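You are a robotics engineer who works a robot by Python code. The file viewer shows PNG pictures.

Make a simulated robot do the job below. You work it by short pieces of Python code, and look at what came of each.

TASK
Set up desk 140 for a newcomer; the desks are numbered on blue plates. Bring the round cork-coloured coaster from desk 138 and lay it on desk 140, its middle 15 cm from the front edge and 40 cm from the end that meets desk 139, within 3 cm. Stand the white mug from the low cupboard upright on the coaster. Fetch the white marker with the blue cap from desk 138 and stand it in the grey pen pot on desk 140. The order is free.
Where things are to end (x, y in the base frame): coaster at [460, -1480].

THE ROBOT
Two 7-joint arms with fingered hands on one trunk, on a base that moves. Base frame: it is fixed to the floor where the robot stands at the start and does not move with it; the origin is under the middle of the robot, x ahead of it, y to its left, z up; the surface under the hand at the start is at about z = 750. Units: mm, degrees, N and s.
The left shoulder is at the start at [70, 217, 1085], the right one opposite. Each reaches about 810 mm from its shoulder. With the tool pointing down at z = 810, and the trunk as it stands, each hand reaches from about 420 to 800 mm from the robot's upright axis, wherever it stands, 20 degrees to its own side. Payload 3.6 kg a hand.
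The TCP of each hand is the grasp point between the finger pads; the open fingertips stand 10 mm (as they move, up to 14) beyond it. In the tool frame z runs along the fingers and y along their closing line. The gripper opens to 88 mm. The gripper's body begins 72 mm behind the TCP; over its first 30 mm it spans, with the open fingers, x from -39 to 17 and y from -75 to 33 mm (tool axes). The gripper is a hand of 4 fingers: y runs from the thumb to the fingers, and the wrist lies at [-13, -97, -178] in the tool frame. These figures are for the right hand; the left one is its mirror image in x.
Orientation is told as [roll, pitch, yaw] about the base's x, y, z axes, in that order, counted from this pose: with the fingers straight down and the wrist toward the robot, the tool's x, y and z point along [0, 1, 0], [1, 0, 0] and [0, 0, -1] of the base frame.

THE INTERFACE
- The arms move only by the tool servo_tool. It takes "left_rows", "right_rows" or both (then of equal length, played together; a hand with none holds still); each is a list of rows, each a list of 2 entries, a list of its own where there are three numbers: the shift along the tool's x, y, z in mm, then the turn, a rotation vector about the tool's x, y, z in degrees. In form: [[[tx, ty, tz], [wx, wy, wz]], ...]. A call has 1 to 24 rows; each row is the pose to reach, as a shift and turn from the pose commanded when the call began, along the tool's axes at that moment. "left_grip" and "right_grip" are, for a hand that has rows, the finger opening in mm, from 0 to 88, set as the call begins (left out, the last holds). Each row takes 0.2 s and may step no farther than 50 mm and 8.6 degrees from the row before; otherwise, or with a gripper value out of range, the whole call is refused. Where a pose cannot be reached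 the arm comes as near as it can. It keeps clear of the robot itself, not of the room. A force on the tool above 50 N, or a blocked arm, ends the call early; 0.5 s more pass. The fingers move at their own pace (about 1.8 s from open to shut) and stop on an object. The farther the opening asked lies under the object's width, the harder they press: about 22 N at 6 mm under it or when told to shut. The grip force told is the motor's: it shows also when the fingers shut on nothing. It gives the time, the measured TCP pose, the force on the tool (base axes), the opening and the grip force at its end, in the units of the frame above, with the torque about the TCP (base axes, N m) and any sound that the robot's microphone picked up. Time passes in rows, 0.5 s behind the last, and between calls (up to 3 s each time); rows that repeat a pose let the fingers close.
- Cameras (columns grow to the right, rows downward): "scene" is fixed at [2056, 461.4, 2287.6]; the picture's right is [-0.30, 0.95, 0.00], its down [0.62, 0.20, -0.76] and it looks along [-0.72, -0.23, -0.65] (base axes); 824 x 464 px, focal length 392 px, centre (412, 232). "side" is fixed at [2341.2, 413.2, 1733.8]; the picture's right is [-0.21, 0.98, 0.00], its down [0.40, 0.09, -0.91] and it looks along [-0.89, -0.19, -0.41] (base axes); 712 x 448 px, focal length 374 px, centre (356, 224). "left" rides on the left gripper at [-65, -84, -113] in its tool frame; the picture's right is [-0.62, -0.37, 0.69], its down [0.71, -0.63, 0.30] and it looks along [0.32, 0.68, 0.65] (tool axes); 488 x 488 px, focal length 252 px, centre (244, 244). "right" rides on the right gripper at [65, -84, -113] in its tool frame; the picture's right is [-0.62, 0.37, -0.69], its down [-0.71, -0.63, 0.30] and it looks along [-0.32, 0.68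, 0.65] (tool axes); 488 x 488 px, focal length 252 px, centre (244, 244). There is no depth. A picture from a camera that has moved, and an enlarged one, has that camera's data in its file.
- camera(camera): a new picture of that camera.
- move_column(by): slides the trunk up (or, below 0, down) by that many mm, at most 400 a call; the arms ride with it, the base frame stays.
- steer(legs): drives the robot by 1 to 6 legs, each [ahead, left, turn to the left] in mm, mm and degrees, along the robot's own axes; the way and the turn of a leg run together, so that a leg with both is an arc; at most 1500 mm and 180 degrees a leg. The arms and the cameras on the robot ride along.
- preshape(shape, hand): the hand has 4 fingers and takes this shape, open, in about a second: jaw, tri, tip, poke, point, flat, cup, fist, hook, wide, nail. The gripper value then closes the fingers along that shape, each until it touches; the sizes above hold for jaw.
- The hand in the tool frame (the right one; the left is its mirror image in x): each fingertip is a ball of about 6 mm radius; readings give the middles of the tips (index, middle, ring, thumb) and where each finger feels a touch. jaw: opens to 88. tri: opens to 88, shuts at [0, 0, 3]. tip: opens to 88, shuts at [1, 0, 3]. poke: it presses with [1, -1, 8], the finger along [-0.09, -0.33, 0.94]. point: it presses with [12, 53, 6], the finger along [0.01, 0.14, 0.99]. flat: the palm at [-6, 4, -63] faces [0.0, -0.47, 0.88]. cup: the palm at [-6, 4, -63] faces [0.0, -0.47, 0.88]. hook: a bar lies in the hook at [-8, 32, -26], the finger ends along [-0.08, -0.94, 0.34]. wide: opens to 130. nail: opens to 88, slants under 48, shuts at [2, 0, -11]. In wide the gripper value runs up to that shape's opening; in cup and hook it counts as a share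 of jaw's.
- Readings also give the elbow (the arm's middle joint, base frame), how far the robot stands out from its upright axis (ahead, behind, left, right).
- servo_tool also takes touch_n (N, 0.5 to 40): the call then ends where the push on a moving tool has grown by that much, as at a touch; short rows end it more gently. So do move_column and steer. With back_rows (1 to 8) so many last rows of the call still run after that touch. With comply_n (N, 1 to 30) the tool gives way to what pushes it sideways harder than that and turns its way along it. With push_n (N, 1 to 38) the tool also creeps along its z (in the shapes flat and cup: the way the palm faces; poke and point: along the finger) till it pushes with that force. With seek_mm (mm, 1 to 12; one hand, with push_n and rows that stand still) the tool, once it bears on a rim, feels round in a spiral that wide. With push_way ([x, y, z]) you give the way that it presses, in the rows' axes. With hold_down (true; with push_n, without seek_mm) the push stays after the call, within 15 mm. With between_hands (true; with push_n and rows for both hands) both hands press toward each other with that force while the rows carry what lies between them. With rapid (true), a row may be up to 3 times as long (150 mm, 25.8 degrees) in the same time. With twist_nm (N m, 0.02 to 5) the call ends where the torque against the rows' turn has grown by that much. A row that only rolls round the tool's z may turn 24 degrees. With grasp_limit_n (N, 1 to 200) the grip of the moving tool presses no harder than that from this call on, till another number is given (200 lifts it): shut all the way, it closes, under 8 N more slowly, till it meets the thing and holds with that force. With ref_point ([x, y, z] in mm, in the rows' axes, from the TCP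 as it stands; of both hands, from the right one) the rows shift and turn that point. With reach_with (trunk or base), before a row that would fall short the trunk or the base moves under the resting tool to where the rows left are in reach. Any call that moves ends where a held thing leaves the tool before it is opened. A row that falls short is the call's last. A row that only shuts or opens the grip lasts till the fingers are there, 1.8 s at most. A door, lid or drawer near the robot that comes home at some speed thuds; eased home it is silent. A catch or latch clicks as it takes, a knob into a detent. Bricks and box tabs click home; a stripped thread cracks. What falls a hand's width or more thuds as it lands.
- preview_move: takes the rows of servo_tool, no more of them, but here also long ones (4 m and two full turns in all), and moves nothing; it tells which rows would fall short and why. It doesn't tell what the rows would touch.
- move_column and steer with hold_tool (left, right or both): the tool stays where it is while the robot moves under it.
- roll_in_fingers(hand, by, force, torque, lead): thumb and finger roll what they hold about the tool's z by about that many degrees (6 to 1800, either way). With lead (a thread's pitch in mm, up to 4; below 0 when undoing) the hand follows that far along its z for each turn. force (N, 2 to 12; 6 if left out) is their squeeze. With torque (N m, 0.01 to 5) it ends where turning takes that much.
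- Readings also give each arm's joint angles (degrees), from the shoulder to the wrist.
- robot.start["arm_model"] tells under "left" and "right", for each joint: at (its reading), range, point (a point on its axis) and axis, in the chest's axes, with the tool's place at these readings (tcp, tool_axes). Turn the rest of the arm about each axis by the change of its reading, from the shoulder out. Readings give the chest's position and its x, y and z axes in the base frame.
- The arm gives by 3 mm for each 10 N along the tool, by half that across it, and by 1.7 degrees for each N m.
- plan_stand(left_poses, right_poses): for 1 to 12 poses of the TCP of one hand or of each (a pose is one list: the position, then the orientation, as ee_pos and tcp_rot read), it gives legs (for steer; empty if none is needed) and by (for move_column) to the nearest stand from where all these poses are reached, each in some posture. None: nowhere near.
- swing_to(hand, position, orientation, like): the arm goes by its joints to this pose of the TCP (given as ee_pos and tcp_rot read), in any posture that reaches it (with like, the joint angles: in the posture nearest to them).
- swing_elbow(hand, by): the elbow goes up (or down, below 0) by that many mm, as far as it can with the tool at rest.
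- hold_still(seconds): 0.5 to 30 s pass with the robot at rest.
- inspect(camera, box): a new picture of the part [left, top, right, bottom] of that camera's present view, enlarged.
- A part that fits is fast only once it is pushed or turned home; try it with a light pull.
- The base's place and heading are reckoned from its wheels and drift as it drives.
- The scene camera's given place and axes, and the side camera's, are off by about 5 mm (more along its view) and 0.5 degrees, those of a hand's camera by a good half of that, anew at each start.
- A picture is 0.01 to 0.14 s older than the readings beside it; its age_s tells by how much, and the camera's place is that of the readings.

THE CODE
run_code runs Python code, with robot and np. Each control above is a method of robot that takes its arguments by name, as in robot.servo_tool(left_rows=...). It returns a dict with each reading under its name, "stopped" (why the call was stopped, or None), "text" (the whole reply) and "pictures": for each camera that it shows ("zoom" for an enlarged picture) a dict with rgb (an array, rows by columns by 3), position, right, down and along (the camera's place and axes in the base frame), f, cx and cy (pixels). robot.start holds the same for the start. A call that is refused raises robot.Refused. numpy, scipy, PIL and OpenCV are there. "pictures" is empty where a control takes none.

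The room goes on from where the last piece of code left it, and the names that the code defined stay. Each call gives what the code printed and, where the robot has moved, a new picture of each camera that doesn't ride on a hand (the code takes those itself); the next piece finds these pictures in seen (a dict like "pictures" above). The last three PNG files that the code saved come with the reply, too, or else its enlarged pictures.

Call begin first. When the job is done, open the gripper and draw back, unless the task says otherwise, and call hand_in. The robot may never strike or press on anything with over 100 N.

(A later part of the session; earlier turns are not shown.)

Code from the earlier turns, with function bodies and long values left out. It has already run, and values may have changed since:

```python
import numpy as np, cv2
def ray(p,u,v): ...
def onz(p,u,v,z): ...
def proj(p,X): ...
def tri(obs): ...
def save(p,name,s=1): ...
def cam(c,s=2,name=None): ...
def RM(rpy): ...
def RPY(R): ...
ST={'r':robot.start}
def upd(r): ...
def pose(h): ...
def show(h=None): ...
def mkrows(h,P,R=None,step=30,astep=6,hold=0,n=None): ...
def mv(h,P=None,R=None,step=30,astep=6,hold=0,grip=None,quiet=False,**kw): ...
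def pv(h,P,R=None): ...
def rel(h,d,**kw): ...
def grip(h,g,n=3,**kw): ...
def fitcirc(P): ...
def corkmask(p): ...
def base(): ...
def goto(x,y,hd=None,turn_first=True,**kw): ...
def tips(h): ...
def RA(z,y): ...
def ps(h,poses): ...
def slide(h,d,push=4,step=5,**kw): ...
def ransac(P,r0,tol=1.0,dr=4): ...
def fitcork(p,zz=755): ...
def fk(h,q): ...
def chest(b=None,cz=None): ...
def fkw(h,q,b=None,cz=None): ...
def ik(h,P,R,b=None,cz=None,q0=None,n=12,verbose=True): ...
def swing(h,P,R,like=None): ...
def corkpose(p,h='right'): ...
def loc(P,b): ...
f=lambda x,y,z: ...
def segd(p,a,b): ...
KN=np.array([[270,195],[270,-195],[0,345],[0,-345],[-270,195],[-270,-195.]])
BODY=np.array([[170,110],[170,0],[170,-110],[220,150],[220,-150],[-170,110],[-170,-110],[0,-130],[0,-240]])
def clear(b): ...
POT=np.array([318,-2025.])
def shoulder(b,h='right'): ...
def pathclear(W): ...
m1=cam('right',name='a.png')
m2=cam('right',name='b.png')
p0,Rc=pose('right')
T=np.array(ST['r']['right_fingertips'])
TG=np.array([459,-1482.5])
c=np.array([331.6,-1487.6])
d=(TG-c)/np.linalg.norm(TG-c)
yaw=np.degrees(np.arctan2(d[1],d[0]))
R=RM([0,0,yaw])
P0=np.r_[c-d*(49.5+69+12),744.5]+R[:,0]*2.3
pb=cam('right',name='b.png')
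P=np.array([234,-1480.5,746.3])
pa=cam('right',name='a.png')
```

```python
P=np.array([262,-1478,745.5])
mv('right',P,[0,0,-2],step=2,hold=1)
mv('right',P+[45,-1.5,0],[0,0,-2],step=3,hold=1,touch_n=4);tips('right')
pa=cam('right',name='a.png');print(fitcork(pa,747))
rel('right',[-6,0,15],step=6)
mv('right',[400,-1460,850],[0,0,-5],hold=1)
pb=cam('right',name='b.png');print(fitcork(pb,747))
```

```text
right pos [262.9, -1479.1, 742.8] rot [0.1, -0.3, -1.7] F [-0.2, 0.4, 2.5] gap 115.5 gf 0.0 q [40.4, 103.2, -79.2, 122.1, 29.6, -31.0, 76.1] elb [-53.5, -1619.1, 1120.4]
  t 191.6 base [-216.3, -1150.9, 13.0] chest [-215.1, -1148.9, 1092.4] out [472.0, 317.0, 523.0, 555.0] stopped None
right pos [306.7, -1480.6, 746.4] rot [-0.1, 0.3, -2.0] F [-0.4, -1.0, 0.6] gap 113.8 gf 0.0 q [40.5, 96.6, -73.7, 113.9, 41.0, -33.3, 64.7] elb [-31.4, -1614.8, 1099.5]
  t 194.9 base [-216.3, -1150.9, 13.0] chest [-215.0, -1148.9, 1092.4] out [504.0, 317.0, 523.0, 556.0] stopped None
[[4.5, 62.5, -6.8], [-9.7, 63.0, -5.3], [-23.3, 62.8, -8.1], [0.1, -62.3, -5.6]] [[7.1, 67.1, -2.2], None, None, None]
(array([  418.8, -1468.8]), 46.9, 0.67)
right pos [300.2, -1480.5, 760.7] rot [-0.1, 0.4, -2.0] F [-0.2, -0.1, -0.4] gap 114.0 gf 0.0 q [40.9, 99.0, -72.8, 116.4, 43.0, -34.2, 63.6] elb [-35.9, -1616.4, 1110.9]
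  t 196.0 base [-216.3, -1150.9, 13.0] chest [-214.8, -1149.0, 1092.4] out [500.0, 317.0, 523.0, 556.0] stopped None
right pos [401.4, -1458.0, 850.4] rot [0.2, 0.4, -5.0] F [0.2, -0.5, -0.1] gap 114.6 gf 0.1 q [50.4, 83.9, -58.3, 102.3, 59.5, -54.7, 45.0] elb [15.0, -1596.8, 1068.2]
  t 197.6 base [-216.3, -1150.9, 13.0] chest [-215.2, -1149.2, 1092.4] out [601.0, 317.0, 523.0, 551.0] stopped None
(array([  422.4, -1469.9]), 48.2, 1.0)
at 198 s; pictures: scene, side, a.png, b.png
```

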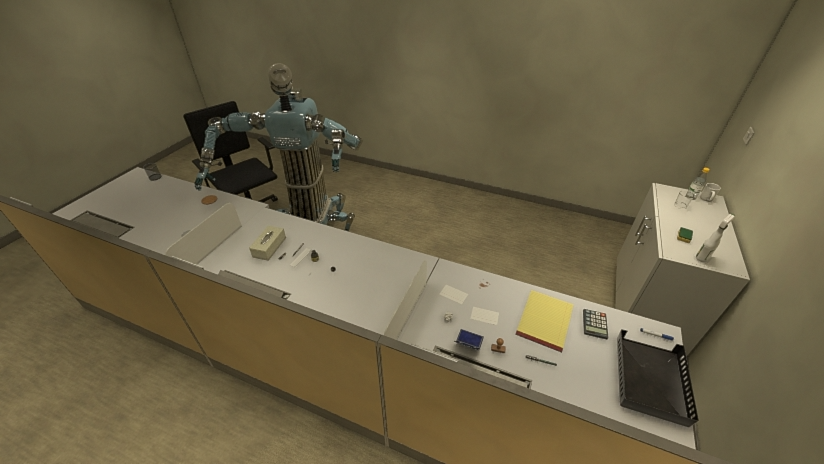

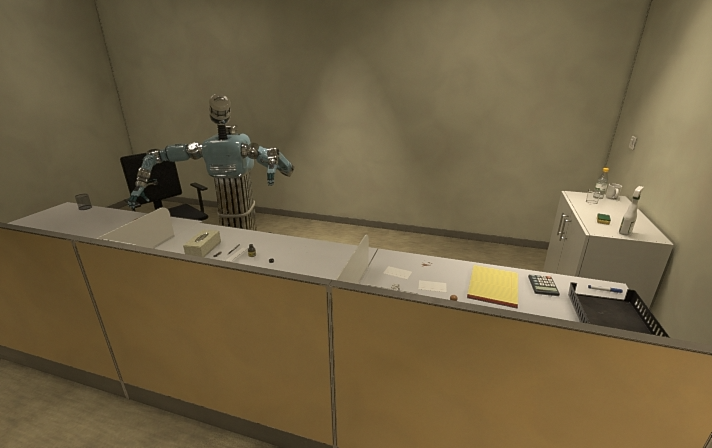

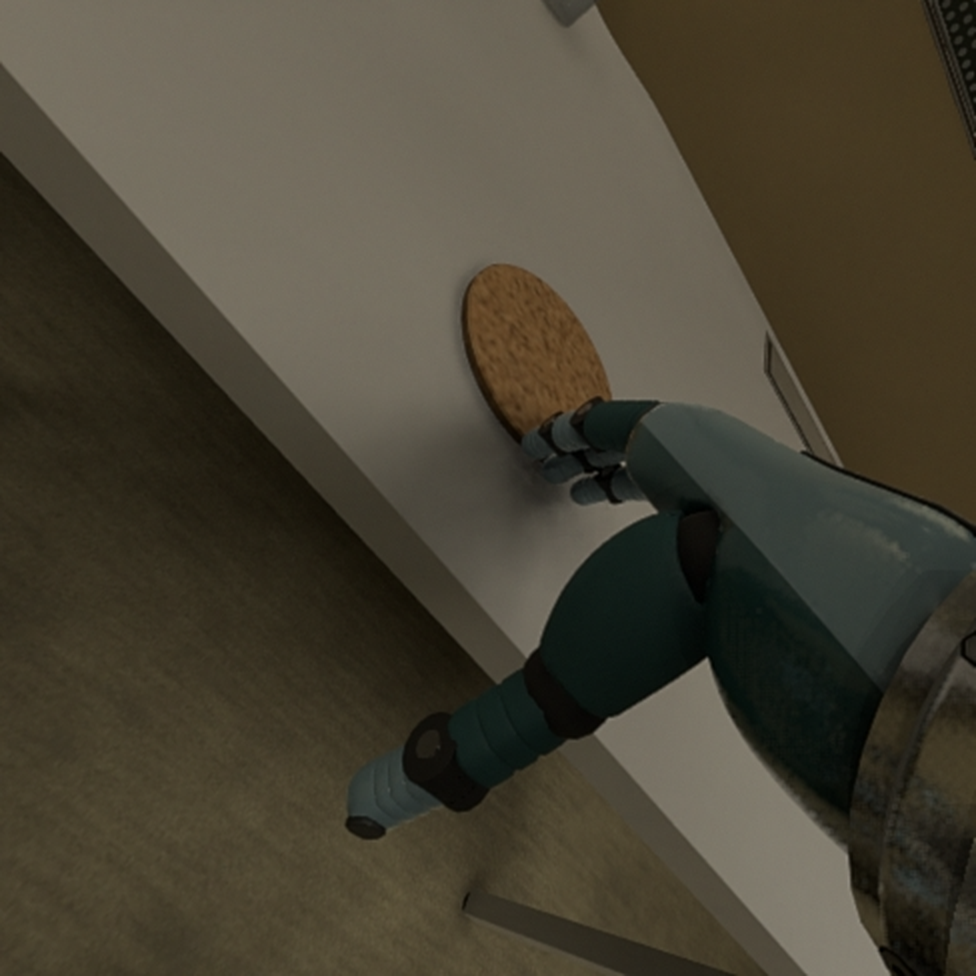

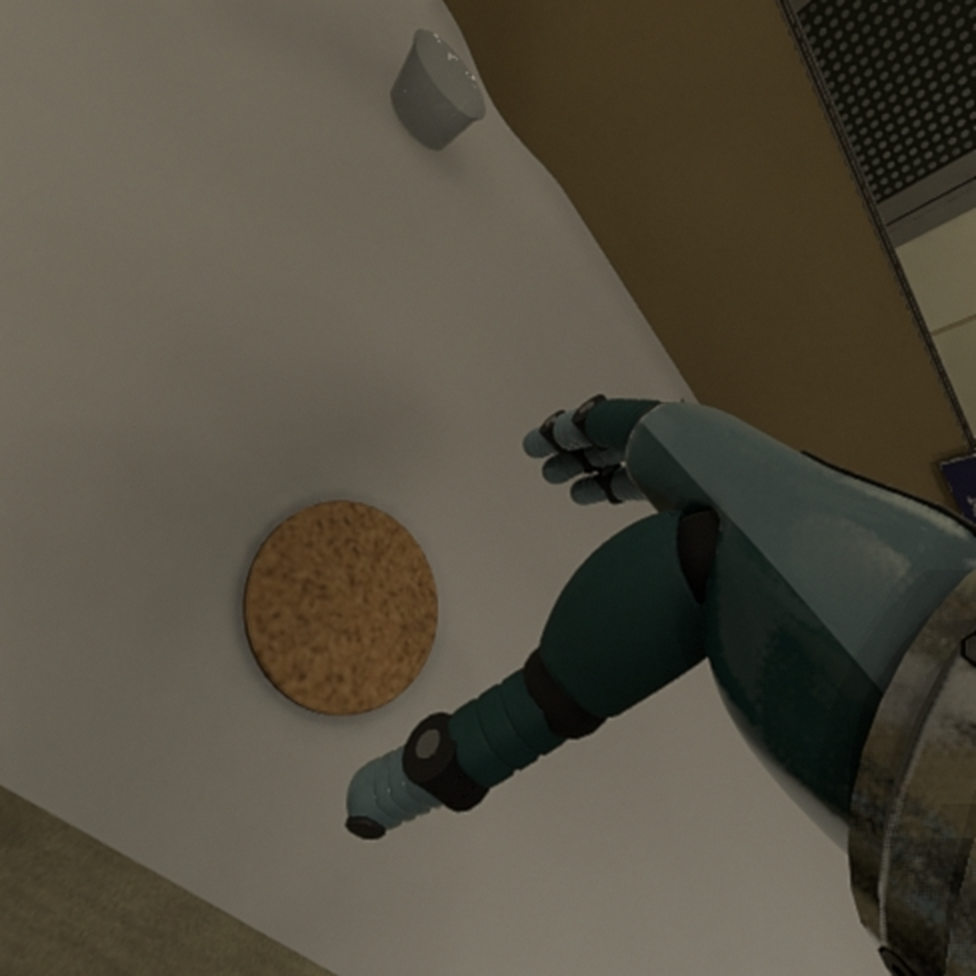

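```python
c=np.array([422.4,-1469.9]);L=np.linalg.norm(TG-c);d=(TG-c)/L;yaw=np.degrees(np.arctan2(d[1],d[0]));R=RM([0,0,yaw])
P0=np.r_[c-d*(116+10),746.0]-R[:,0]*0.5
mv('right',P0+[0,0,40],R,step=25)
mv('right',P0+[0,0,8],R,step=10,hold=1)
mv('right',P0,R,step=3,hold=2);tips('right')
mv('right',P0+np.r_[d,0]*(L+10),R,step=3,hold=1,touch_n=4);tips('right')
rel('right',[-6,2,15],step=6)
mv('right',[420,-1460,850],[0,0,-5],hold=1)
pb=cam('right',name='b.png');print(fitcork(pb,747))
```

```text
right pos [302.1, -1430.7, 786.2] rot [0.2, -0.6, -19.0] F [0.8, 0.4, 0.5] gap 114.6 gf 0.1 q [40.4, 92.6, -65.7, 124.4, 35.8, -58.6, 85.9] elb [-16.1, -1614.6, 1089.8]
  t 199.1 base [-216.3, -1150.9, 13.0] chest [-214.7, -1149.1, 1092.4] out [503.0, 317.0, 523.0, 560.0] stopped None
right pos [303.2, -1428.6, 752.9] rot [-0.3, 0.2, -19.4] F [-0.4, -0.3, -0.3] gap 114.6 gf 0.0 q [38.1, 88.2, -67.3, 120.5, 31.9, -58.4, 87.9] elb [-4.9, -1610.8, 1067.8]
  t 200.2 base [-216.3, -1150.9, 13.0] chest [-212.8, -1149.9, 1091.8] out [505.0, 317.0, 523.0, 558.0] stopped None
right pos [302.7, -1430.1, 746.2] rot [-0.1, -0.1, -19.0] F [-1.2, -0.1, 0.5] gap 114.6 gf 0.1 q [37.3, 88.1, -67.9, 120.1, 30.3, -56.9, 88.8] elb [-7.2, -1607.9, 1071.4]
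  t 201.2 base [-216.3, -1150.9, 13.0] chest [-212.9, -1149.9, 1091.8] out [504.0, 317.0, 523.0, 558.0] stopped None
[[4.5, 62.5, -6.8], [-9.7, 63.0, -5.3], [-23.3, 62.8, -8.1], [0.1, -62.3, -5.6]] None
right pos [351.2, -1445.4, 745.7] rot [0.4, 0.0, -19.0] F [-0.6, 0.0, 1.6] gap 114.2 gf 0.2 q [39.5, 82.5, -65.5, 108.9, 35.6, -54.3, 79.9] elb [11.7, -1600.0, 1051.8]
  t 205.1 base [-216.3, -1150.9, 13.0] chest [-213.0, -1149.8, 1091.8] out [548.0, 317.0, 523.0, 553.0] stopped None
[[6.7, 61.7, -6.1], [-9.7, 63.0, -5.3], [-23.3, 62.8, -8.1], [0.1, -62.3, -5.6]] [[7.8, 67.3, -2.0], None, None, None]
right pos [344.5, -1443.1, 759.6] rot [0.3, 0.1, -19.0] F [0.1, 0.4, 0.0] gap 114.1 gf 0.0 q [40.0, 84.4, -64.7, 111.7, 37.1, -55.8, 79.7] elb [8.0, -1600.1, 1059.5]
  t 206.0 base [-216.3, -1150.9, 13.0] chest [-213.2, -1149.8, 1091.8] out [542.0, 317.0, 523.0, 555.0] stopped None
right pos [419.3, -1459.7, 850.8] rot [-0.1, 0.1, -5.1] F [-0.1, 0.2, -0.3] gap 114.1 gf 0.1 q [49.9, 80.2, -56.2, 97.9, 58.9, -55.8, 42.5] elb [26.9, -1591.6, 1059.1]
  t 207.4 base [-216.3, -1150.9, 13.0] chest [-213.3, -1150.0, 1091.8] out [617.0, 317.0, 523.0, 548.0] stopped None
(array([  462.6, -1473.3]), 48.0, 0.98)
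at 207 s; pictures: scene, side, b.png
```

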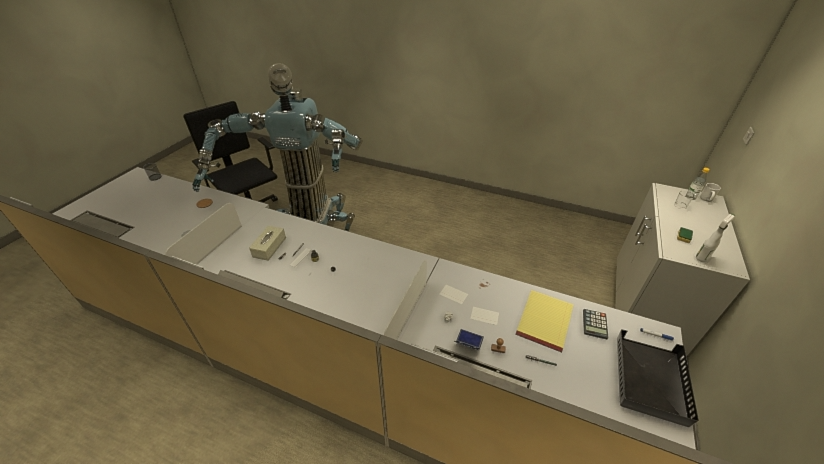

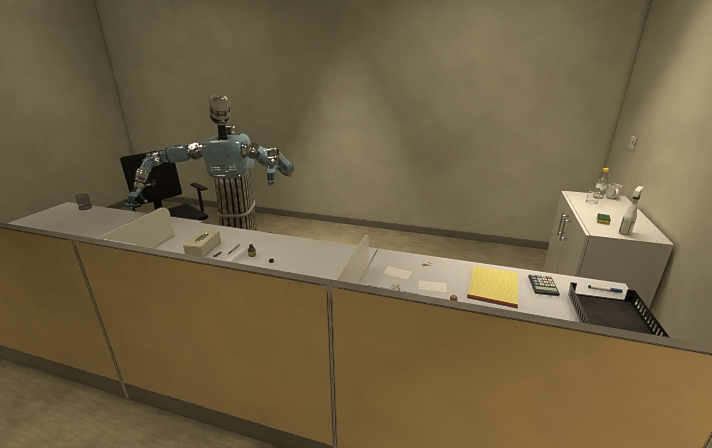

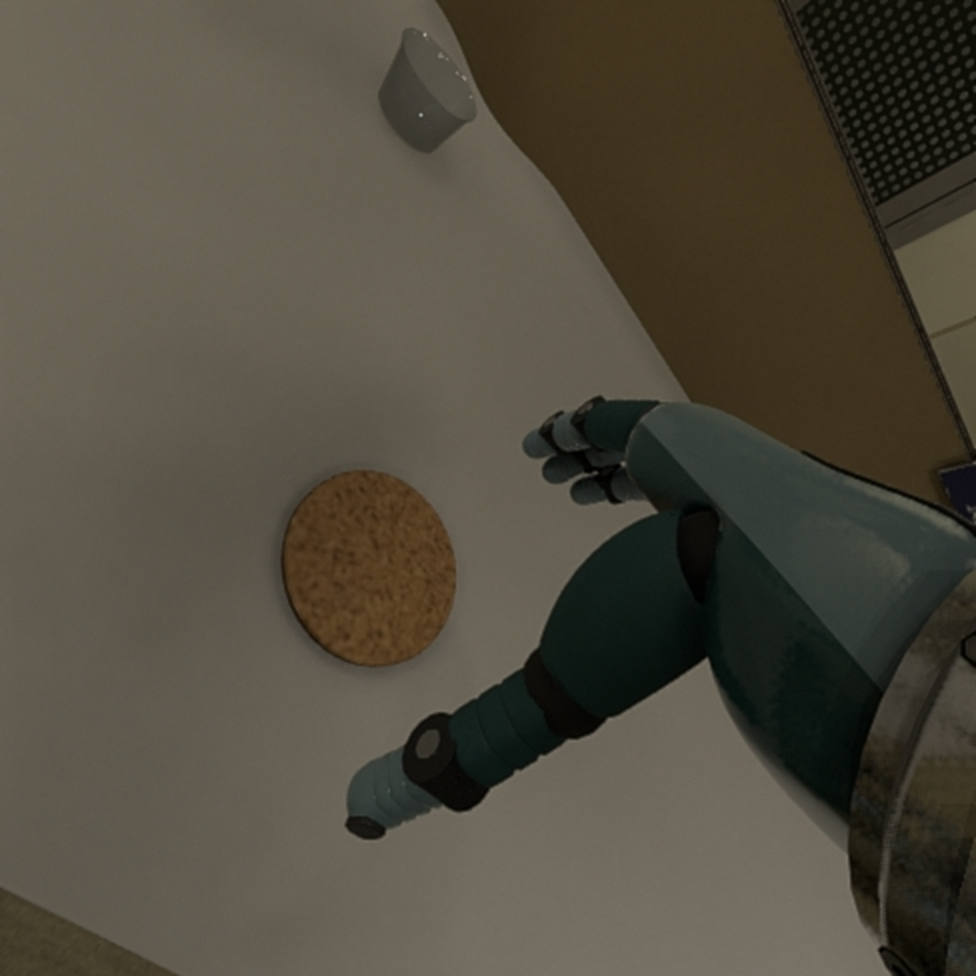

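```python
c=np.array([462.6,-1473.3]);L=np.linalg.norm(TG-c);d=(TG-c)/L;R=RM([0,0,-30])
th=np.array([0.1,-62.3,0])
P0=np.r_[c-d*(54.5+8),745.5]-R@th
mv('right',P0+[0,0,40],R,step=25)
mv('right',P0+[0,0,8],R,step=10,hold=1)
mv('right',P0,R,step=3,hold=2);tips('right')
mv('right',P0+np.r_[d,0]*(L+8),R,step=2,hold=1,touch_n=4);tips('right')
rel('right',np.r_[-d*5,15],step=6)
mv('right',[420,-1460,850],[0,0,-5],hold=1)
pb=cam('right',name='b.png');print(fitcork(pb,747))
zs=robot.inspect(camera='scene',box=[120,150,300,250])['pictures']['zoom'];save(zs,'z1.png')
```

```text
right pos [539.5, -1445.5, 786.2] rot [0.0, -0.3, -29.7] F [-0.4, 0.4, -1.1] gap 114.1 gf 0.1 q [63.2, 45.7, -63.6, 53.4, 41.0, -60.5, 56.5] elb [136.2, -1477.3, 1006.8]
  t 209.1 base [-216.3, -1150.9, 13.0] chest [-213.6, -1149.8, 1090.4] out [726.0, 317.0, 523.0, 528.0] stopped None
right pos [538.1, -1448.3, 753.2] rot [-0.1, 0.0, -30.1] F [-1.2, -1.3, 0.0] gap 114.1 gf 0.1 q [61.0, 42.9, -63.7, 48.3, 39.8, -56.5, 57.2] elb [136.5, -1467.6, 996.8]
  t 210.3 base [-216.3, -1150.9, 13.0] chest [-214.0, -1150.3, 1090.4] out [724.0, 317.0, 523.0, 530.0] stopped None
right pos [541.2, -1445.5, 745.5] rot [-0.1, 0.0, -30.1] F [-0.5, 0.4, 0.3] gap 114.1 gf 0.0 q [60.9, 41.1, -63.8, 45.5, 39.5, -55.1, 56.8] elb [137.4, -1460.1, 992.3]
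  t 211.3 base [-216.3, -1150.9, 13.0] chest [-213.9, -1150.0, 1090.4] out [727.0, 317.0, 523.0, 528.0] stopped None
[[5.7, 62.0, -6.1], [-9.7, 63.0, -5.3], [-23.3, 62.8, -8.1], [0.1, -62.3, -5.6]] None
right pos [532.2, -1463.2, 744.3] rot [0.4, 0.3, -30.0] F [-0.2, 0.4, -0.3] gap 114.1 gf 0.0 q [59.2, 44.7, -62.8, 48.9, 40.7, -54.9, 56.3] elb [128.3, -1475.2, 993.7]
  t 213.7 base [-216.3, -1150.9, 13.0] chest [-214.0, -1150.1, 1090.4] out [715.0, 317.0, 523.0, 543.0] stopped None
[[5.7, 62.0, -6.1], [-9.7, 63.0, -5.3], [-23.3, 62.8, -8.1], [-0.1, -63.5, -7.4]] None
right pos [535.1, -1457.4, 760.6] rot [0.4, 0.3, -30.0] F [-0.1, -0.9, -0.6] gap 114.1 gf 0.0 q [60.3, 45.3, -62.3, 50.7, 40.7, -57.2, 56.1] elb [132.6, -1476.4, 996.4]
  t 214.7 base [-216.3, -1150.9, 13.0] chest [-214.0, -1150.0, 1090.4] out [718.0, 317.0, 523.0, 539.0] stopped None
right pos [416.8, -1462.7, 849.9] rot [-0.2, 0.1, -4.7] F [0.1, 1.1, -0.2] gap 114.1 gf 0.1 q [51.0, 81.1, -57.9, 98.3, 59.4, -54.8, 42.4] elb [21.6, -1593.2, 1065.8]
  t 216.4 base [-216.3, -1150.9, 13.0] chest [-214.0, -1149.0, 1094.1] out [615.0, 317.0, 522.0, 549.0] stopped None
(array([  461.2, -1483.1]), 48.1, 0.99)
at 216 s; pictures: scene, side, b.png, z1.png
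```

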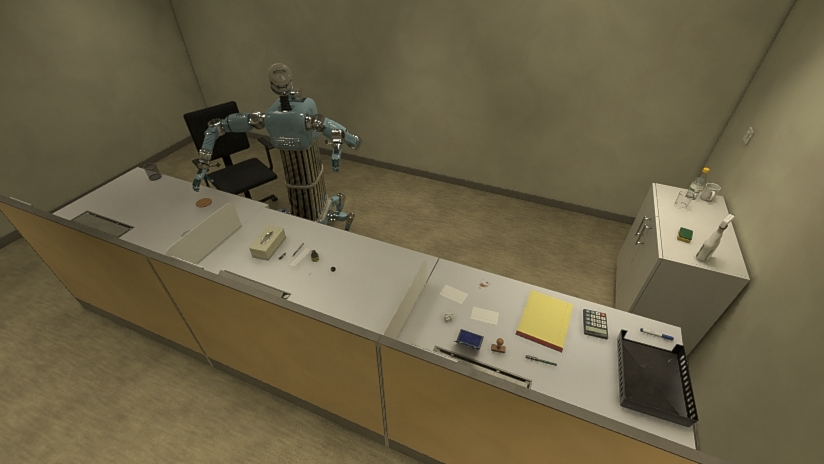

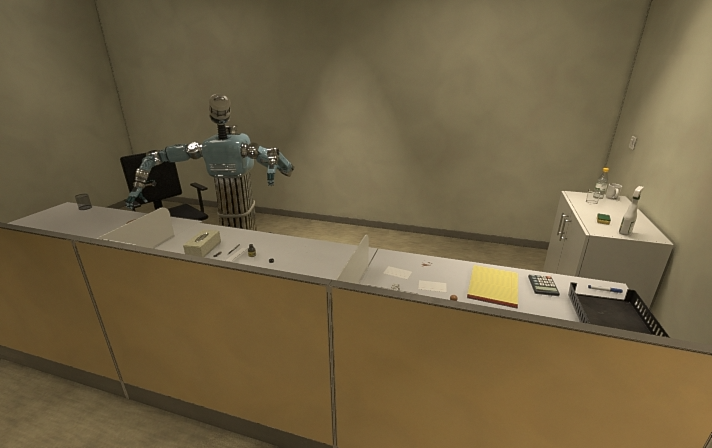

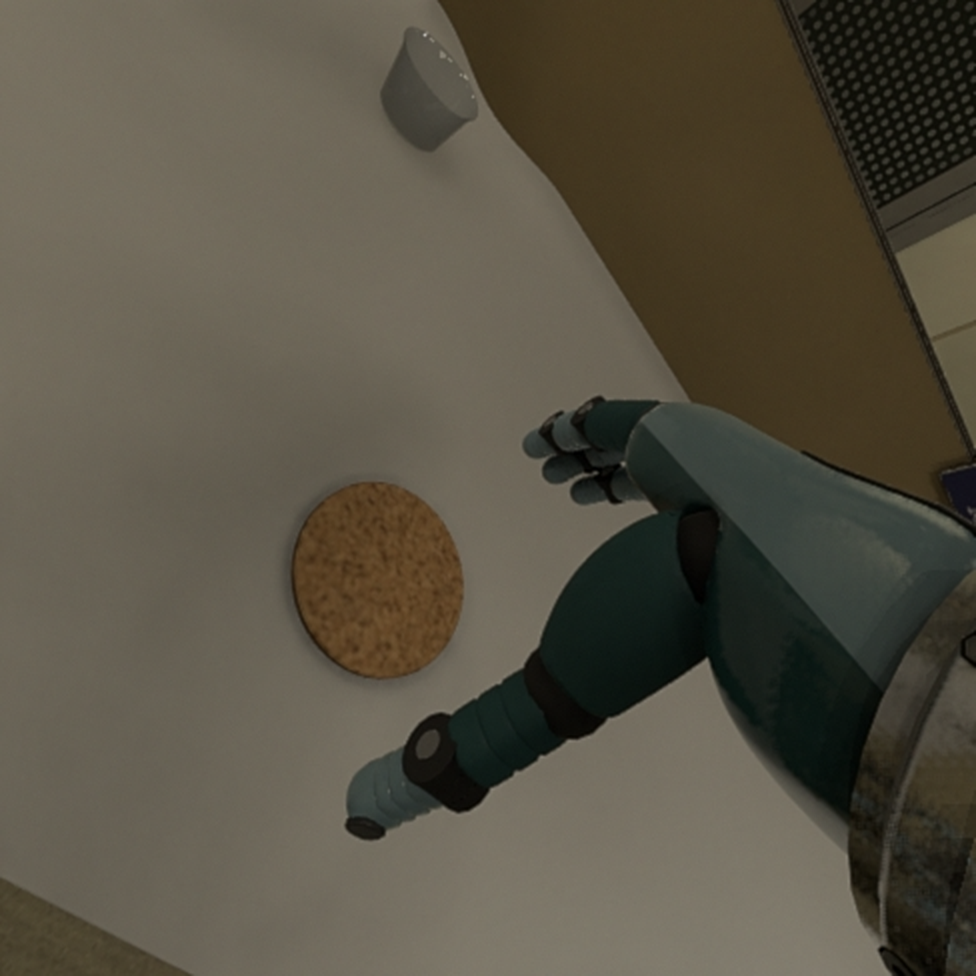

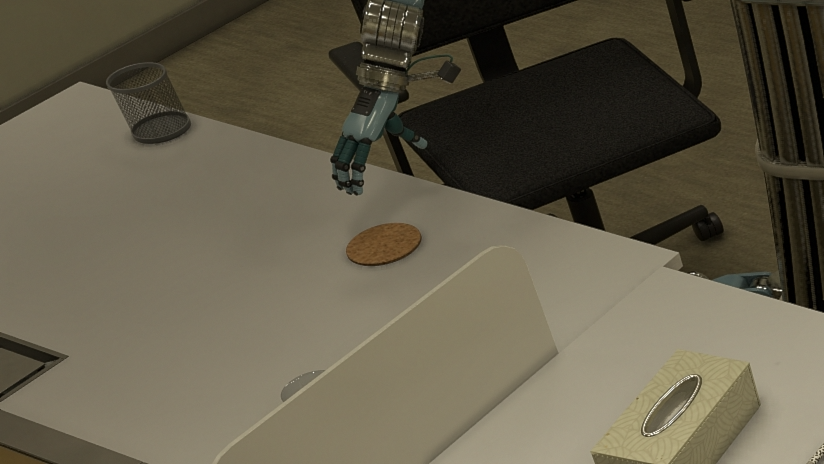

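```python
print('scene check',onz(zs,383.5,243.5,747),onz(zs,679,252,742))
def RV(yaw,up=1,tilt=0):
    a=np.radians(yaw);t=np.radians(tilt);z=np.array([np.cos(a)*np.cos(t),np.sin(a)*np.cos(t),-np.sin(t)]);x=np.array([0,0,up*1.]);x-=z*(x@z);x/=np.linalg.norm(x);return np.c_[x,np.cross(z,x),z]
for b in [(-216,-1151,13),(-180,-1190,15),(-160,-1220,15)]:
  print(b,clear(np.array(b,float)),np.linalg.norm(shoulder(b)-POT))
  for yaw in [-45,-30]:
    print(yaw);ik('right',np.r_[POT,900],RV(yaw),b,950,n=5)
```

```text
scene check [  473.7 -1489.    747. ] [  356.5 -1074.8   742. ]
(-216, -1151, 13) (91, 99) 796.2249637643737
-45
   q [69. 60. 65. 12. 40. 24.  5.] margin 10 elbow [   67. -1569.   921.]
   q [ 61.  65.  13.  11. 102.  29.   1.] margin 9 elbow [   66. -1570.   921.]
   q [  84.   71. -124.   11. -155.   33.   17.] margin 9 elbow [   66. -1570.   922.]
   q [  72.   72.  -75.   12.   -7.  -34. -169.] margin 3 elbow [   65. -1570.   922.]
-30
   q [ 48.  59.  58.  27. 124.   7. -53.] margin 25 elbow [   55. -1569.   881.]
   q [  69.   85.  -86.   28.   -8.  -23. -155.] margin 17 elbow [   11. -1603.   933.]
(-180, -1190, 15) (51, 40) 744.411619817032
-45
   q [ 70.  37.  89.  58.  73.   3. -53.] margin 56 elbow [  178. -1517.   883.]
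   q [ 29.  46.  62.  58. 120.  30. -43.] margin 44 elbow [   94. -1565.   804.]
   q [ -18.  114.  -46.   58.   31.  -48. -136.] margin 33 elbow [   59. -1622.  1032.]
   q [ 156.  112. -134.   58.  -23.  -51.  172.] margin 0 elbow [   -2. -1642.   866.]
-30
   q [  -7.  115.  -61.   62.    7.  -37. -114.] margin 32 elbow [   37. -1628.  1042.]
   q [ 149.  118. -120.   62.  -18.  -32.  162.] margin 10 elbow [  -31. -1641.   852.]
   q [ -1.  53.  62.  62. 160.  26. -48.] margin 4 elbow [   15. -1609.   805.]
(-160, -1220, 15) (20, 9) 708.4272126426043
-45
   q [ 43.  32.  75.  73. 122.  22. -70.] margin 42 elbow [  160. -1537.   796.]
   q [ 21.  39.  64.  73. 130.  36. -49.] margin 34 elbow [   93. -1580.   769.]
   q [  -9.  120.  -56.   73.   29.  -54. -131.] margin 27 elbow [   62. -1646.  1065.]
   q [ 140.  117. -123.   73.  -20.  -58.  172.] margin 0 elbow [  -22. -1675.   859.]
-30
   q [   1.  122.  -68.   76.    5.  -44. -113.] margin 25 elbow [   37. -1651.  1072.]
   q [ 144.  126. -114.   76.  -16.  -37.  158.] margin 14 elbow [  -44. -1663.   829.]
   q [ -9.  46.  66.  76. 163.  32. -50.] margin 1 elbow [    6. -1627.   779.]
at 216 s; pictures: none, as the robot has not moved
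```

```python
def L2W(p,b=None):
    b=base() if b is None else b;a=np.radians(b[2]);return np.array([b[0]+p[0]*np.cos(a)-p[1]*np.sin(a),b[1]+p[0]*np.sin(a)+p[1]*np.cos(a),p[2]])
mv('right',L2W([480,-220,970]),[0,0,13])
upd(robot.preshape(shape='jaw',hand='right'))
pathclear([base(),(-310,-1110,13),(-380,-960,13),(-380,-600,13)])
goto(-310,-1115,13)
goto(-385,-950,13)
goto(-300,0,13)
```

```text
right pos [303.4, -1255.3, 970.4] rot [-0.2, 0.0, 12.7] F [0.3, -0.1, 0.0] gap 114.1 gf 0.0 q [66.5, 70.1, -54.0, 127.7, 62.1, -83.7, 53.1] elb [71.9, -1567.6, 1060.0]
  t 218.6 base [-216.3, -1150.9, 13.0] chest [-214.4, -1148.7, 1090.0] out [556.0, 317.0, 524.0, 542.0] stopped None
[ -216.3 -1150.9    13. ] [ -310. -1110.    13.] [92 61]
[ -310. -1110.    13.] [-380. -960.   13.] [119  61]
[-380. -960.   13.] [-380. -600.   13.] [125 187]
left pos [0.5, -633.1, 955.8] rot [0.0, 0.1, 12.8] F [-0.4, -0.5, 0.4] gap 87.9 gf 0.1 q [-15.4, 54.3, 42.2, 129.1, 64.2, -91.6, 12.0] elb [-359.0, -662.7, 942.9]
right pos [208.9, -1220.1, 968.8] rot [0.0, 0.0, 12.5] F [0.0, 0.4, -1.0] gap 81.3 gf 0.0 q [66.4, 70.2, -53.9, 127.7, 62.1, -83.7, 53.1] elb [-26.8, -1531.0, 1059.8]
  t 222.2 base [-308.9, -1112.4, 12.7] chest [-308.0, -1113.1, 1091.1] out [545.0, 318.0, 524.0, 542.0] stopped None
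left pos [-84.3, -464.6, 956.8] rot [0.0, -0.1, 13.2] F [-0.2, -0.3, 1.1] gap 87.9 gf 0.1 q [-15.5, 54.2, 42.3, 129.2, 64.2, -91.6, 11.9] elb [-438.4, -493.8, 946.2]
right pos [130.0, -1050.9, 970.1] rot [-0.2, 0.0, 12.8] F [0.5, -0.9, -0.7] gap 81.3 gf 0.1 q [66.4, 70.1, -53.9, 127.6, 62.1, -83.7, 53.1] elb [-99.2, -1363.5, 1061.3]
  t 225.6 base [-389.1, -947.1, 13.5] chest [-389.5, -947.3, 1090.9] out [544.0, 317.0, 524.0, 542.0] stopped None
left pos [13.7, 468.9, 955.7] rot [0.0, -0.1, 13.2] F [-0.3, 0.1, -0.5] gap 87.9 gf 0.1 q [-15.4, 54.2, 42.3, 129.1, 64.2, -91.6, 11.9] elb [-346.4, 436.1, 944.3]
right pos [228.3, -116.0, 971.1] rot [-0.1, 0.1, 12.9] F [-0.2, -0.1, 0.2] gap 81.3 gf 0.0 q [66.4, 69.9, -53.9, 127.6, 62.0, -83.8, 53.1] elb [-2.2, -427.2, 1058.4]
  t 237.6 base [-295.0, -12.4, 13.2] chest [-291.8, -14.2, 1090.4] out [546.0, 334.0, 524.0, 542.0] stopped None
at 238 s; pictures: scene, side
```

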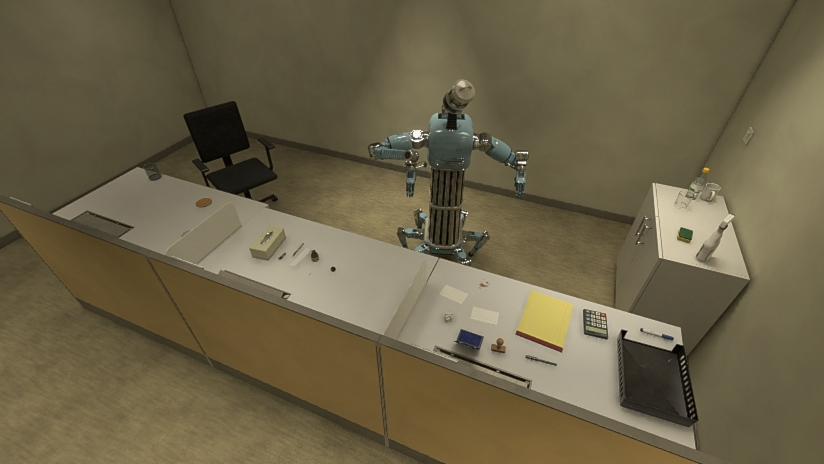

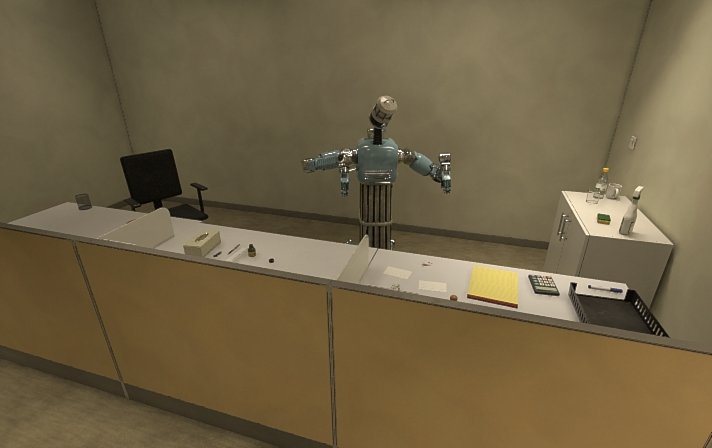

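```python
mv('left',L2W([430,330,1050]),[0,0,13])
goto(-200,600,60,turn_first=False)
c1=cam('left',name='a.png');c2=cam('right',name='b.png')
```

```text
left pos [48.9, 408.0, 1049.5] rot [0.0, -0.1, 13.2] F [0.8, -0.6, 0.0] gap 87.9 gf 0.1 q [2.3, 80.5, 28.8, 127.1, 80.0, -89.8, 32.1] elb [-310.0, 483.0, 1060.1]
  t 241.2 base [-295.0, -12.5, 13.2] chest [-292.2, -14.2, 1090.4] out [546.0, 334.0, 564.0, 541.0] stopped None
left pos [-263.3, 1136.9, 1049.1] rot [0.1, 0.0, 59.4] F [-0.3, -0.6, -0.3] gap 87.9 gf 0.0 q [2.3, 80.5, 28.8, 127.1, 80.0, -89.7, 32.1] elb [-575.2, 931.6, 1059.5]
right pos [237.7, 902.9, 970.1] rot [0.0, 0.0, 59.1] F [0.4, -1.1, -0.9] gap 81.3 gf 0.1 q [66.4, 69.9, -53.9, 127.6, 62.0, -83.8, 53.1] elb [301.2, 519.1, 1061.0]
  t 255.1 base [-197.8, 595.7, 59.7] chest [-195.6, 598.7, 1090.6] out [546.0, 326.0, 563.0, 542.0] stopped None
at 256 s; pictures: scene, side, a.png, b.png
```

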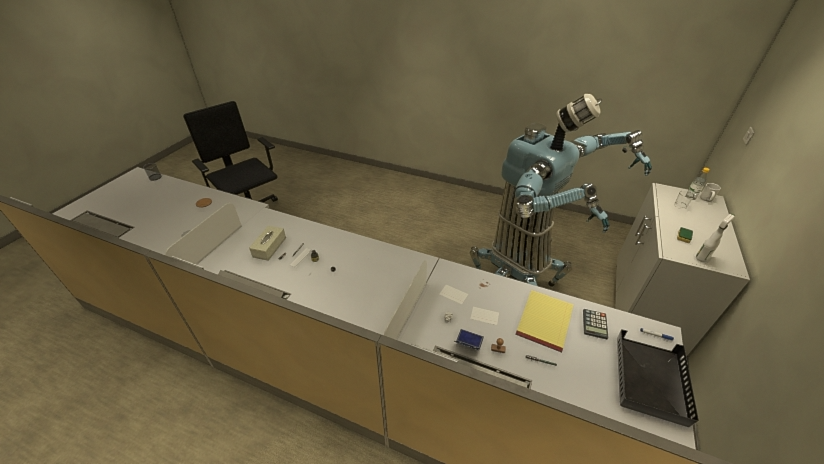

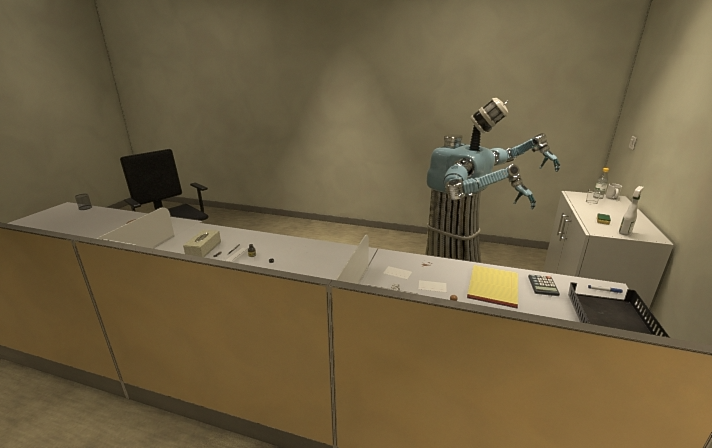

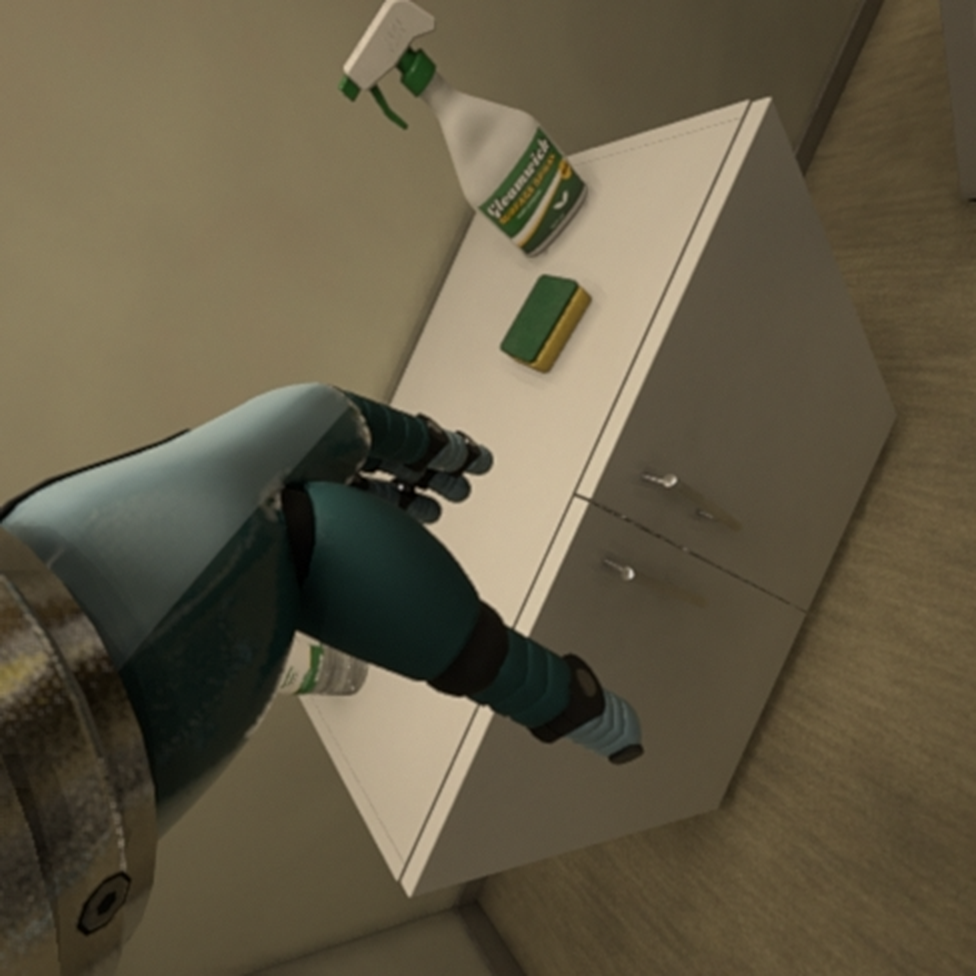

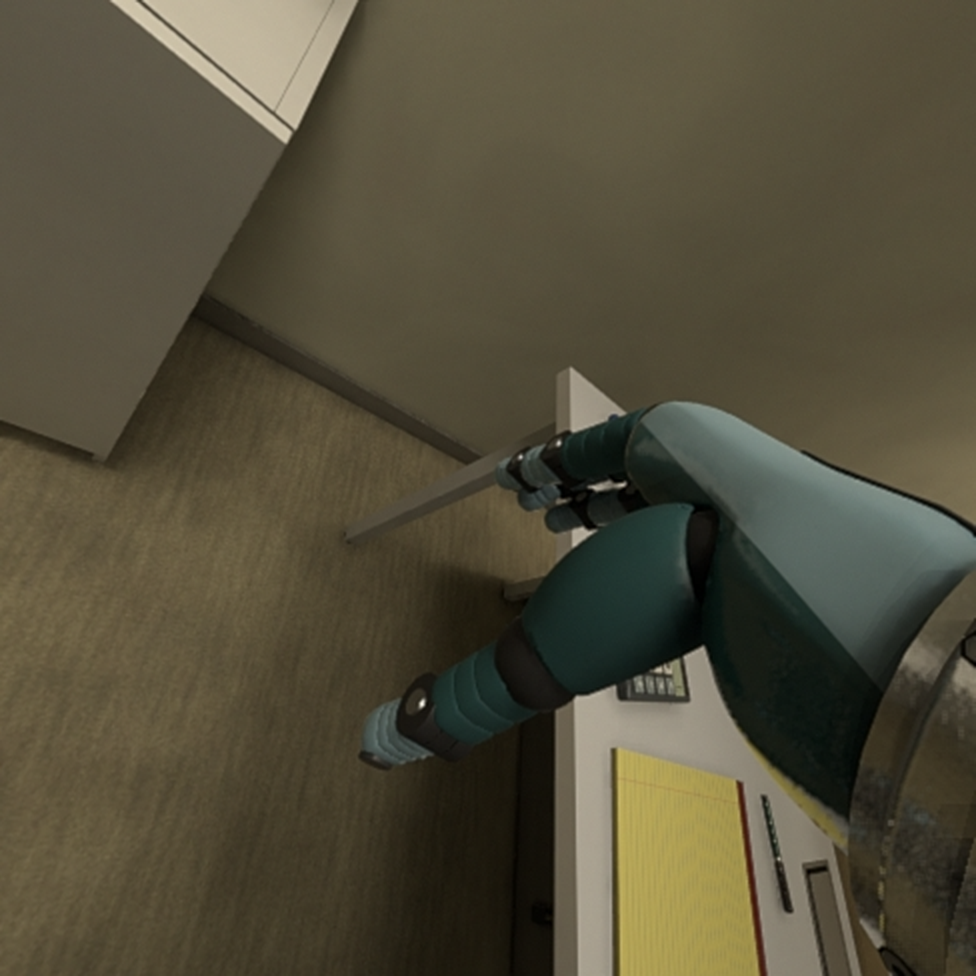

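```python
print('cup corner',tri([(c1,770/2,97/2),(c2,288/2,143/2)]),onz(c1,897/2,412/2,10),onz(c2,105/2,460/2,10))
for zz in [800,810]:print(zz,onz(c1,770/2,97/2,zz),onz(c1,410/2,897/2,zz),onz(c1,575/2,495/2,zz))
print('floor',onz(c1,720/2,808/2,10),'desk corner',onz(c2,570/2,368/2,750),onz(c2,577/2,970/2,750),'leg',onz(c2,348/2,540/2,0),'wall',onz(c2,192/2,318/2,0),onz(c2,470/2,465/2,0))
pv('left',[-420,1230,1080],[0,0,95])
mv('left',[-420,1230,1080],[0,0,95])
c3=cam('left',name='a.png')
```

```text
cup corner (array([ 195.2, 1272. ,  799.9]), [array([0.3, 0.4]), array([ 0.4, -0.3])]) [ 233.6 1291.4   10. ] [ 199.1 1295.5   10. ]
800 [ 196.2 1272.8  800. ] [-593.5 1352.4  800. ] [-197.8 1329.5  800. ]
810 [ 183.9 1266.2  810. ] [-584.1 1343.5  810. ] [-199.3 1321.2  810. ]
floor [-613.5 1372.4   10. ] desk corner [ 619.6 1315.2  750. ] [559.6 681.  750. ] leg [ 705.6 1265.2    0. ] wall [ 259.9 1681.8    0. ] [1100.7 1615.2    0. ]
every row is in reach
left fingertips at the last pose, as now bent (base frame): [[-421.0, 1279.0, 1078.0], [-435.0, 1279.0, 1077.0], [-449.0, 1277.0, 1080.0], [-417.0, 1180.0, 1079.0]]
left pos [-425.0, 1228.1, 1081.0] rot [0.1, 0.2, 95.2] F [0.1, -0.3, -0.6] gap 87.9 gf 0.0 q [2.0, 77.5, 37.3, 106.7, 60.8, -102.7, 34.8] elb [-572.4, 928.0, 1047.6]
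  t 260.5 base [-197.8, 595.7, 59.7] chest [-195.7, 598.3, 1090.6] out [546.0, 326.0, 575.0, 542.0] stopped None
at 261 s; pictures: scene, side, a.png
```

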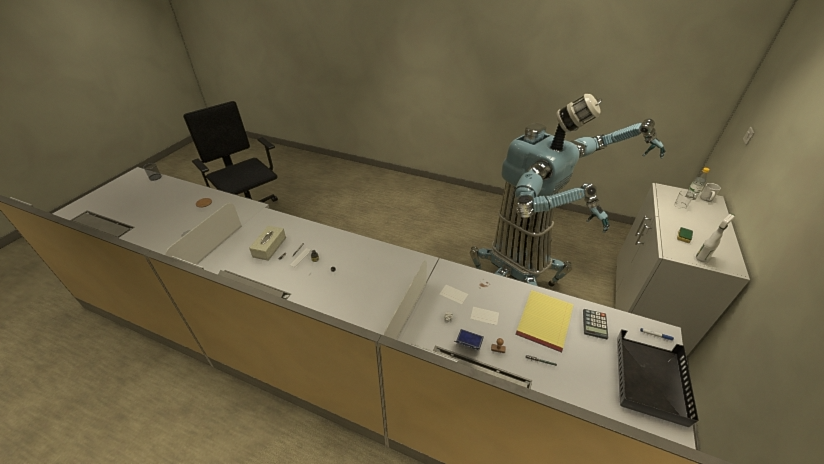

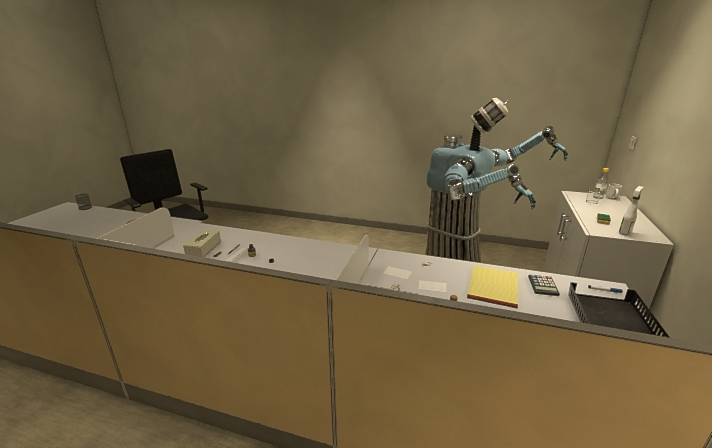

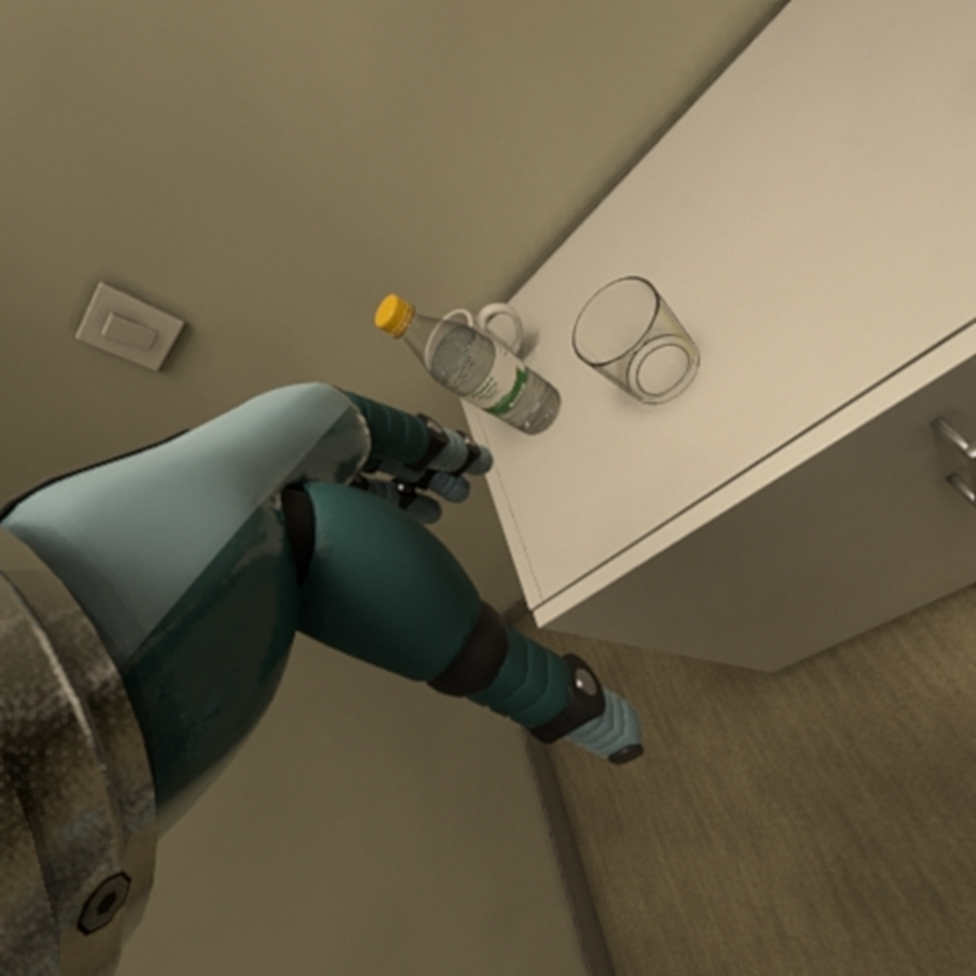

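```python
def clear2(b):
    a=np.radians(b[2]);C=np.array([[np.cos(a),-np.sin(a)],[np.sin(a),np.cos(a)]]);K=np.r_[KN,BODY]@C.T+b[:2]
    dcup=min(min(segd(k,(200,1273),(-593,1352)),segd(k,(200,1273),(240,1680))) for k in K)-38
    col=np.array([[170,130],[170,-130],[-170,130],[-170,-130]])@C.T+b[:2]
    dd=min(502+0.095*(k[1]-139)-k[0] for k in col)
    return round(dcup),round(dd)
for b in [(200,800,30),(250,800,30),(250,820,20),(250,800,45),(200,820,60),(230,850,0)]:
    print(b,clear2(np.array(b,float)))
    for cz in [1000]:
        ik('right',np.array([693,1250,757.]),[0,0,0],b,cz,n=6)
```

```text
(200, 800, 30) (152, 150)
   none
(250, 800, 30) (148, 100)
   none
(250, 820, 20) (97, 106)
   none
(250, 800, 45) (139, 105)
   q [ 85.  -2. -94.  53.  52. -91. 102.] margin 21 elbow [621. 916. 972.]
   q [ 75.  -2. -76.  53.  33. -96.  95.] margin 19 elbow [614. 914. 935.]
(200, 820, 60) (86, 177)
   q [ 89.  33. -99.  79.  56. -92. 109.] margin 23 elbow [657. 924. 990.]
   q [  41.    2.  -16.   79.  -24. -105.   63.] margin 10 elbow [524. 948. 809.]
(230, 850, 0) (46, 157)
   none
at 261 s; pictures: none, as the robot has not moved
```

```python
mv('left',L2W([280,480,1050]),[0,0,95])
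print([clear2(np.array([-198+398*t,596+224*t,59])) for t in np.linspace(0,1,5)])
goto(200,815,58)
pv('right',[650,1150,900],[0,0,10])
```

```text
left pos [-468.0, 1082.3, 1045.2] rot [-0.2, -0.1, 95.0] F [-0.3, 0.4, 0.0] gap 87.9 gf 0.1 q [-27.6, 51.8, 80.6, 136.2, 65.5, -115.5, 29.5] elb [-584.9, 833.2, 955.1]
  t 264.7 base [-197.8, 595.7, 59.7] chest [-196.1, 598.9, 1091.5] out [547.0, 326.0, 539.0, 542.0] stopped None
[(348, 552), (282, 458), (216, 364), (151, 269), (85, 175)]
left pos [-57.6, 1304.3, 1047.4] rot [-0.2, -0.1, 93.8] F [0.5, 0.0, -0.4] gap 87.9 gf 0.1 q [-27.5, 51.9, 80.5, 136.2, 65.5, -115.6, 29.5] elb [-177.9, 1062.7, 959.7]
right pos [643.7, 1112.4, 969.6] rot [-0.1, 0.1, 58.0] F [0.3, 0.8, -0.4] gap 81.3 gf 0.0 q [66.2, 69.9, -54.0, 127.6, 61.8, -83.6, 53.1] elb [704.0, 728.2, 1064.9]
  t 270.9 base [207.9, 818.7, 57.9] chest [205.3, 816.6, 1091.9] out [546.0, 330.0, 538.0, 543.0] stopped None
every row is in reach
right fingertips at the last pose, as now bent (base frame): [[696.0, 1164.0, 897.0], [701.0, 1150.0, 897.0], [703.0, 1137.0, 900.0], [601.0, 1142.0, 899.0]]
at 271 s; pictures: scene, side
```

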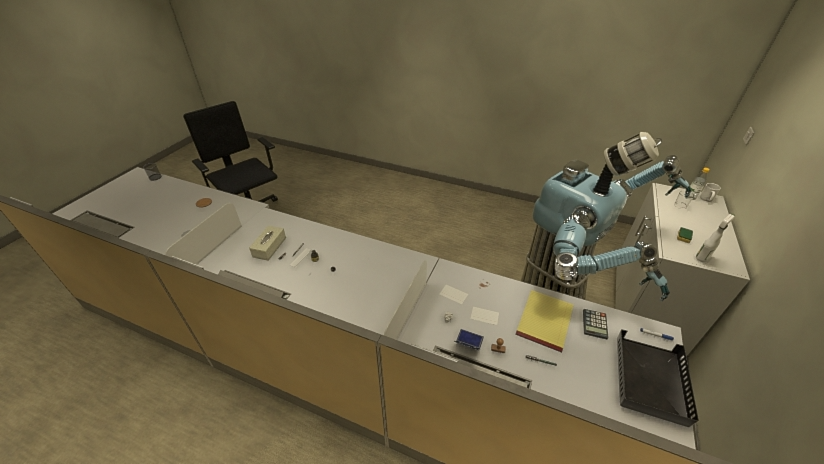

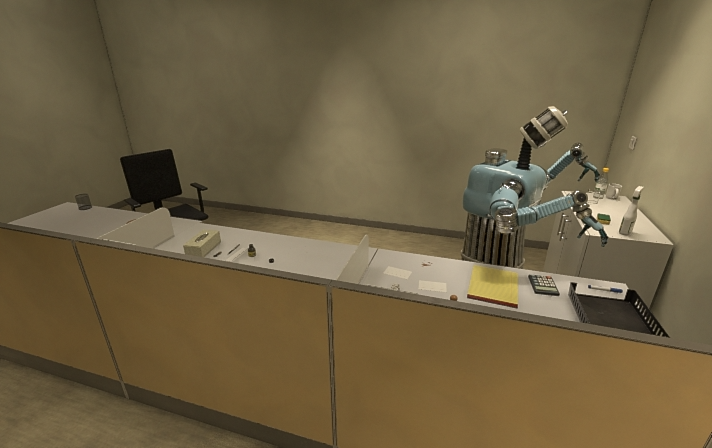

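```python
mv('right',[650,1170,890],[0,0,10],hold=1,grip=45)
k1=cam('right',name='a.png')
mv('right',[670,1200,830],[0,0,2],hold=1)
k2=cam('right',name='b.png')
```

```text
right pos [650.4, 1171.3, 889.3] rot [0.1, 0.1, 10.0] F [-0.2, 0.3, -0.1] gap 44.5 gf 0.0 q [65.6, 43.5, -65.9, 108.0, 37.7, -109.7, 97.1] elb [679.8, 849.2, 1010.0]
  t 275.7 base [207.7, 818.6, 57.9] chest [203.9, 817.8, 1090.5] out [576.0, 329.0, 539.0, 462.0] stopped None
right pos [670.7, 1199.5, 829.2] rot [0.0, -0.4, 2.0] F [0.4, -0.6, 0.4] gap 44.5 gf 0.0 q [62.3, 36.6, -68.7, 94.1, 31.7, -105.4, 101.8] elb [657.9, 872.4, 989.4]
  t 276.8 base [207.7, 818.6, 57.9] chest [203.9, 818.1, 1090.5] out [607.0, 329.0, 539.0, 435.0] stopped None
at 277 s; pictures: scene, side, a.png, b.png
```

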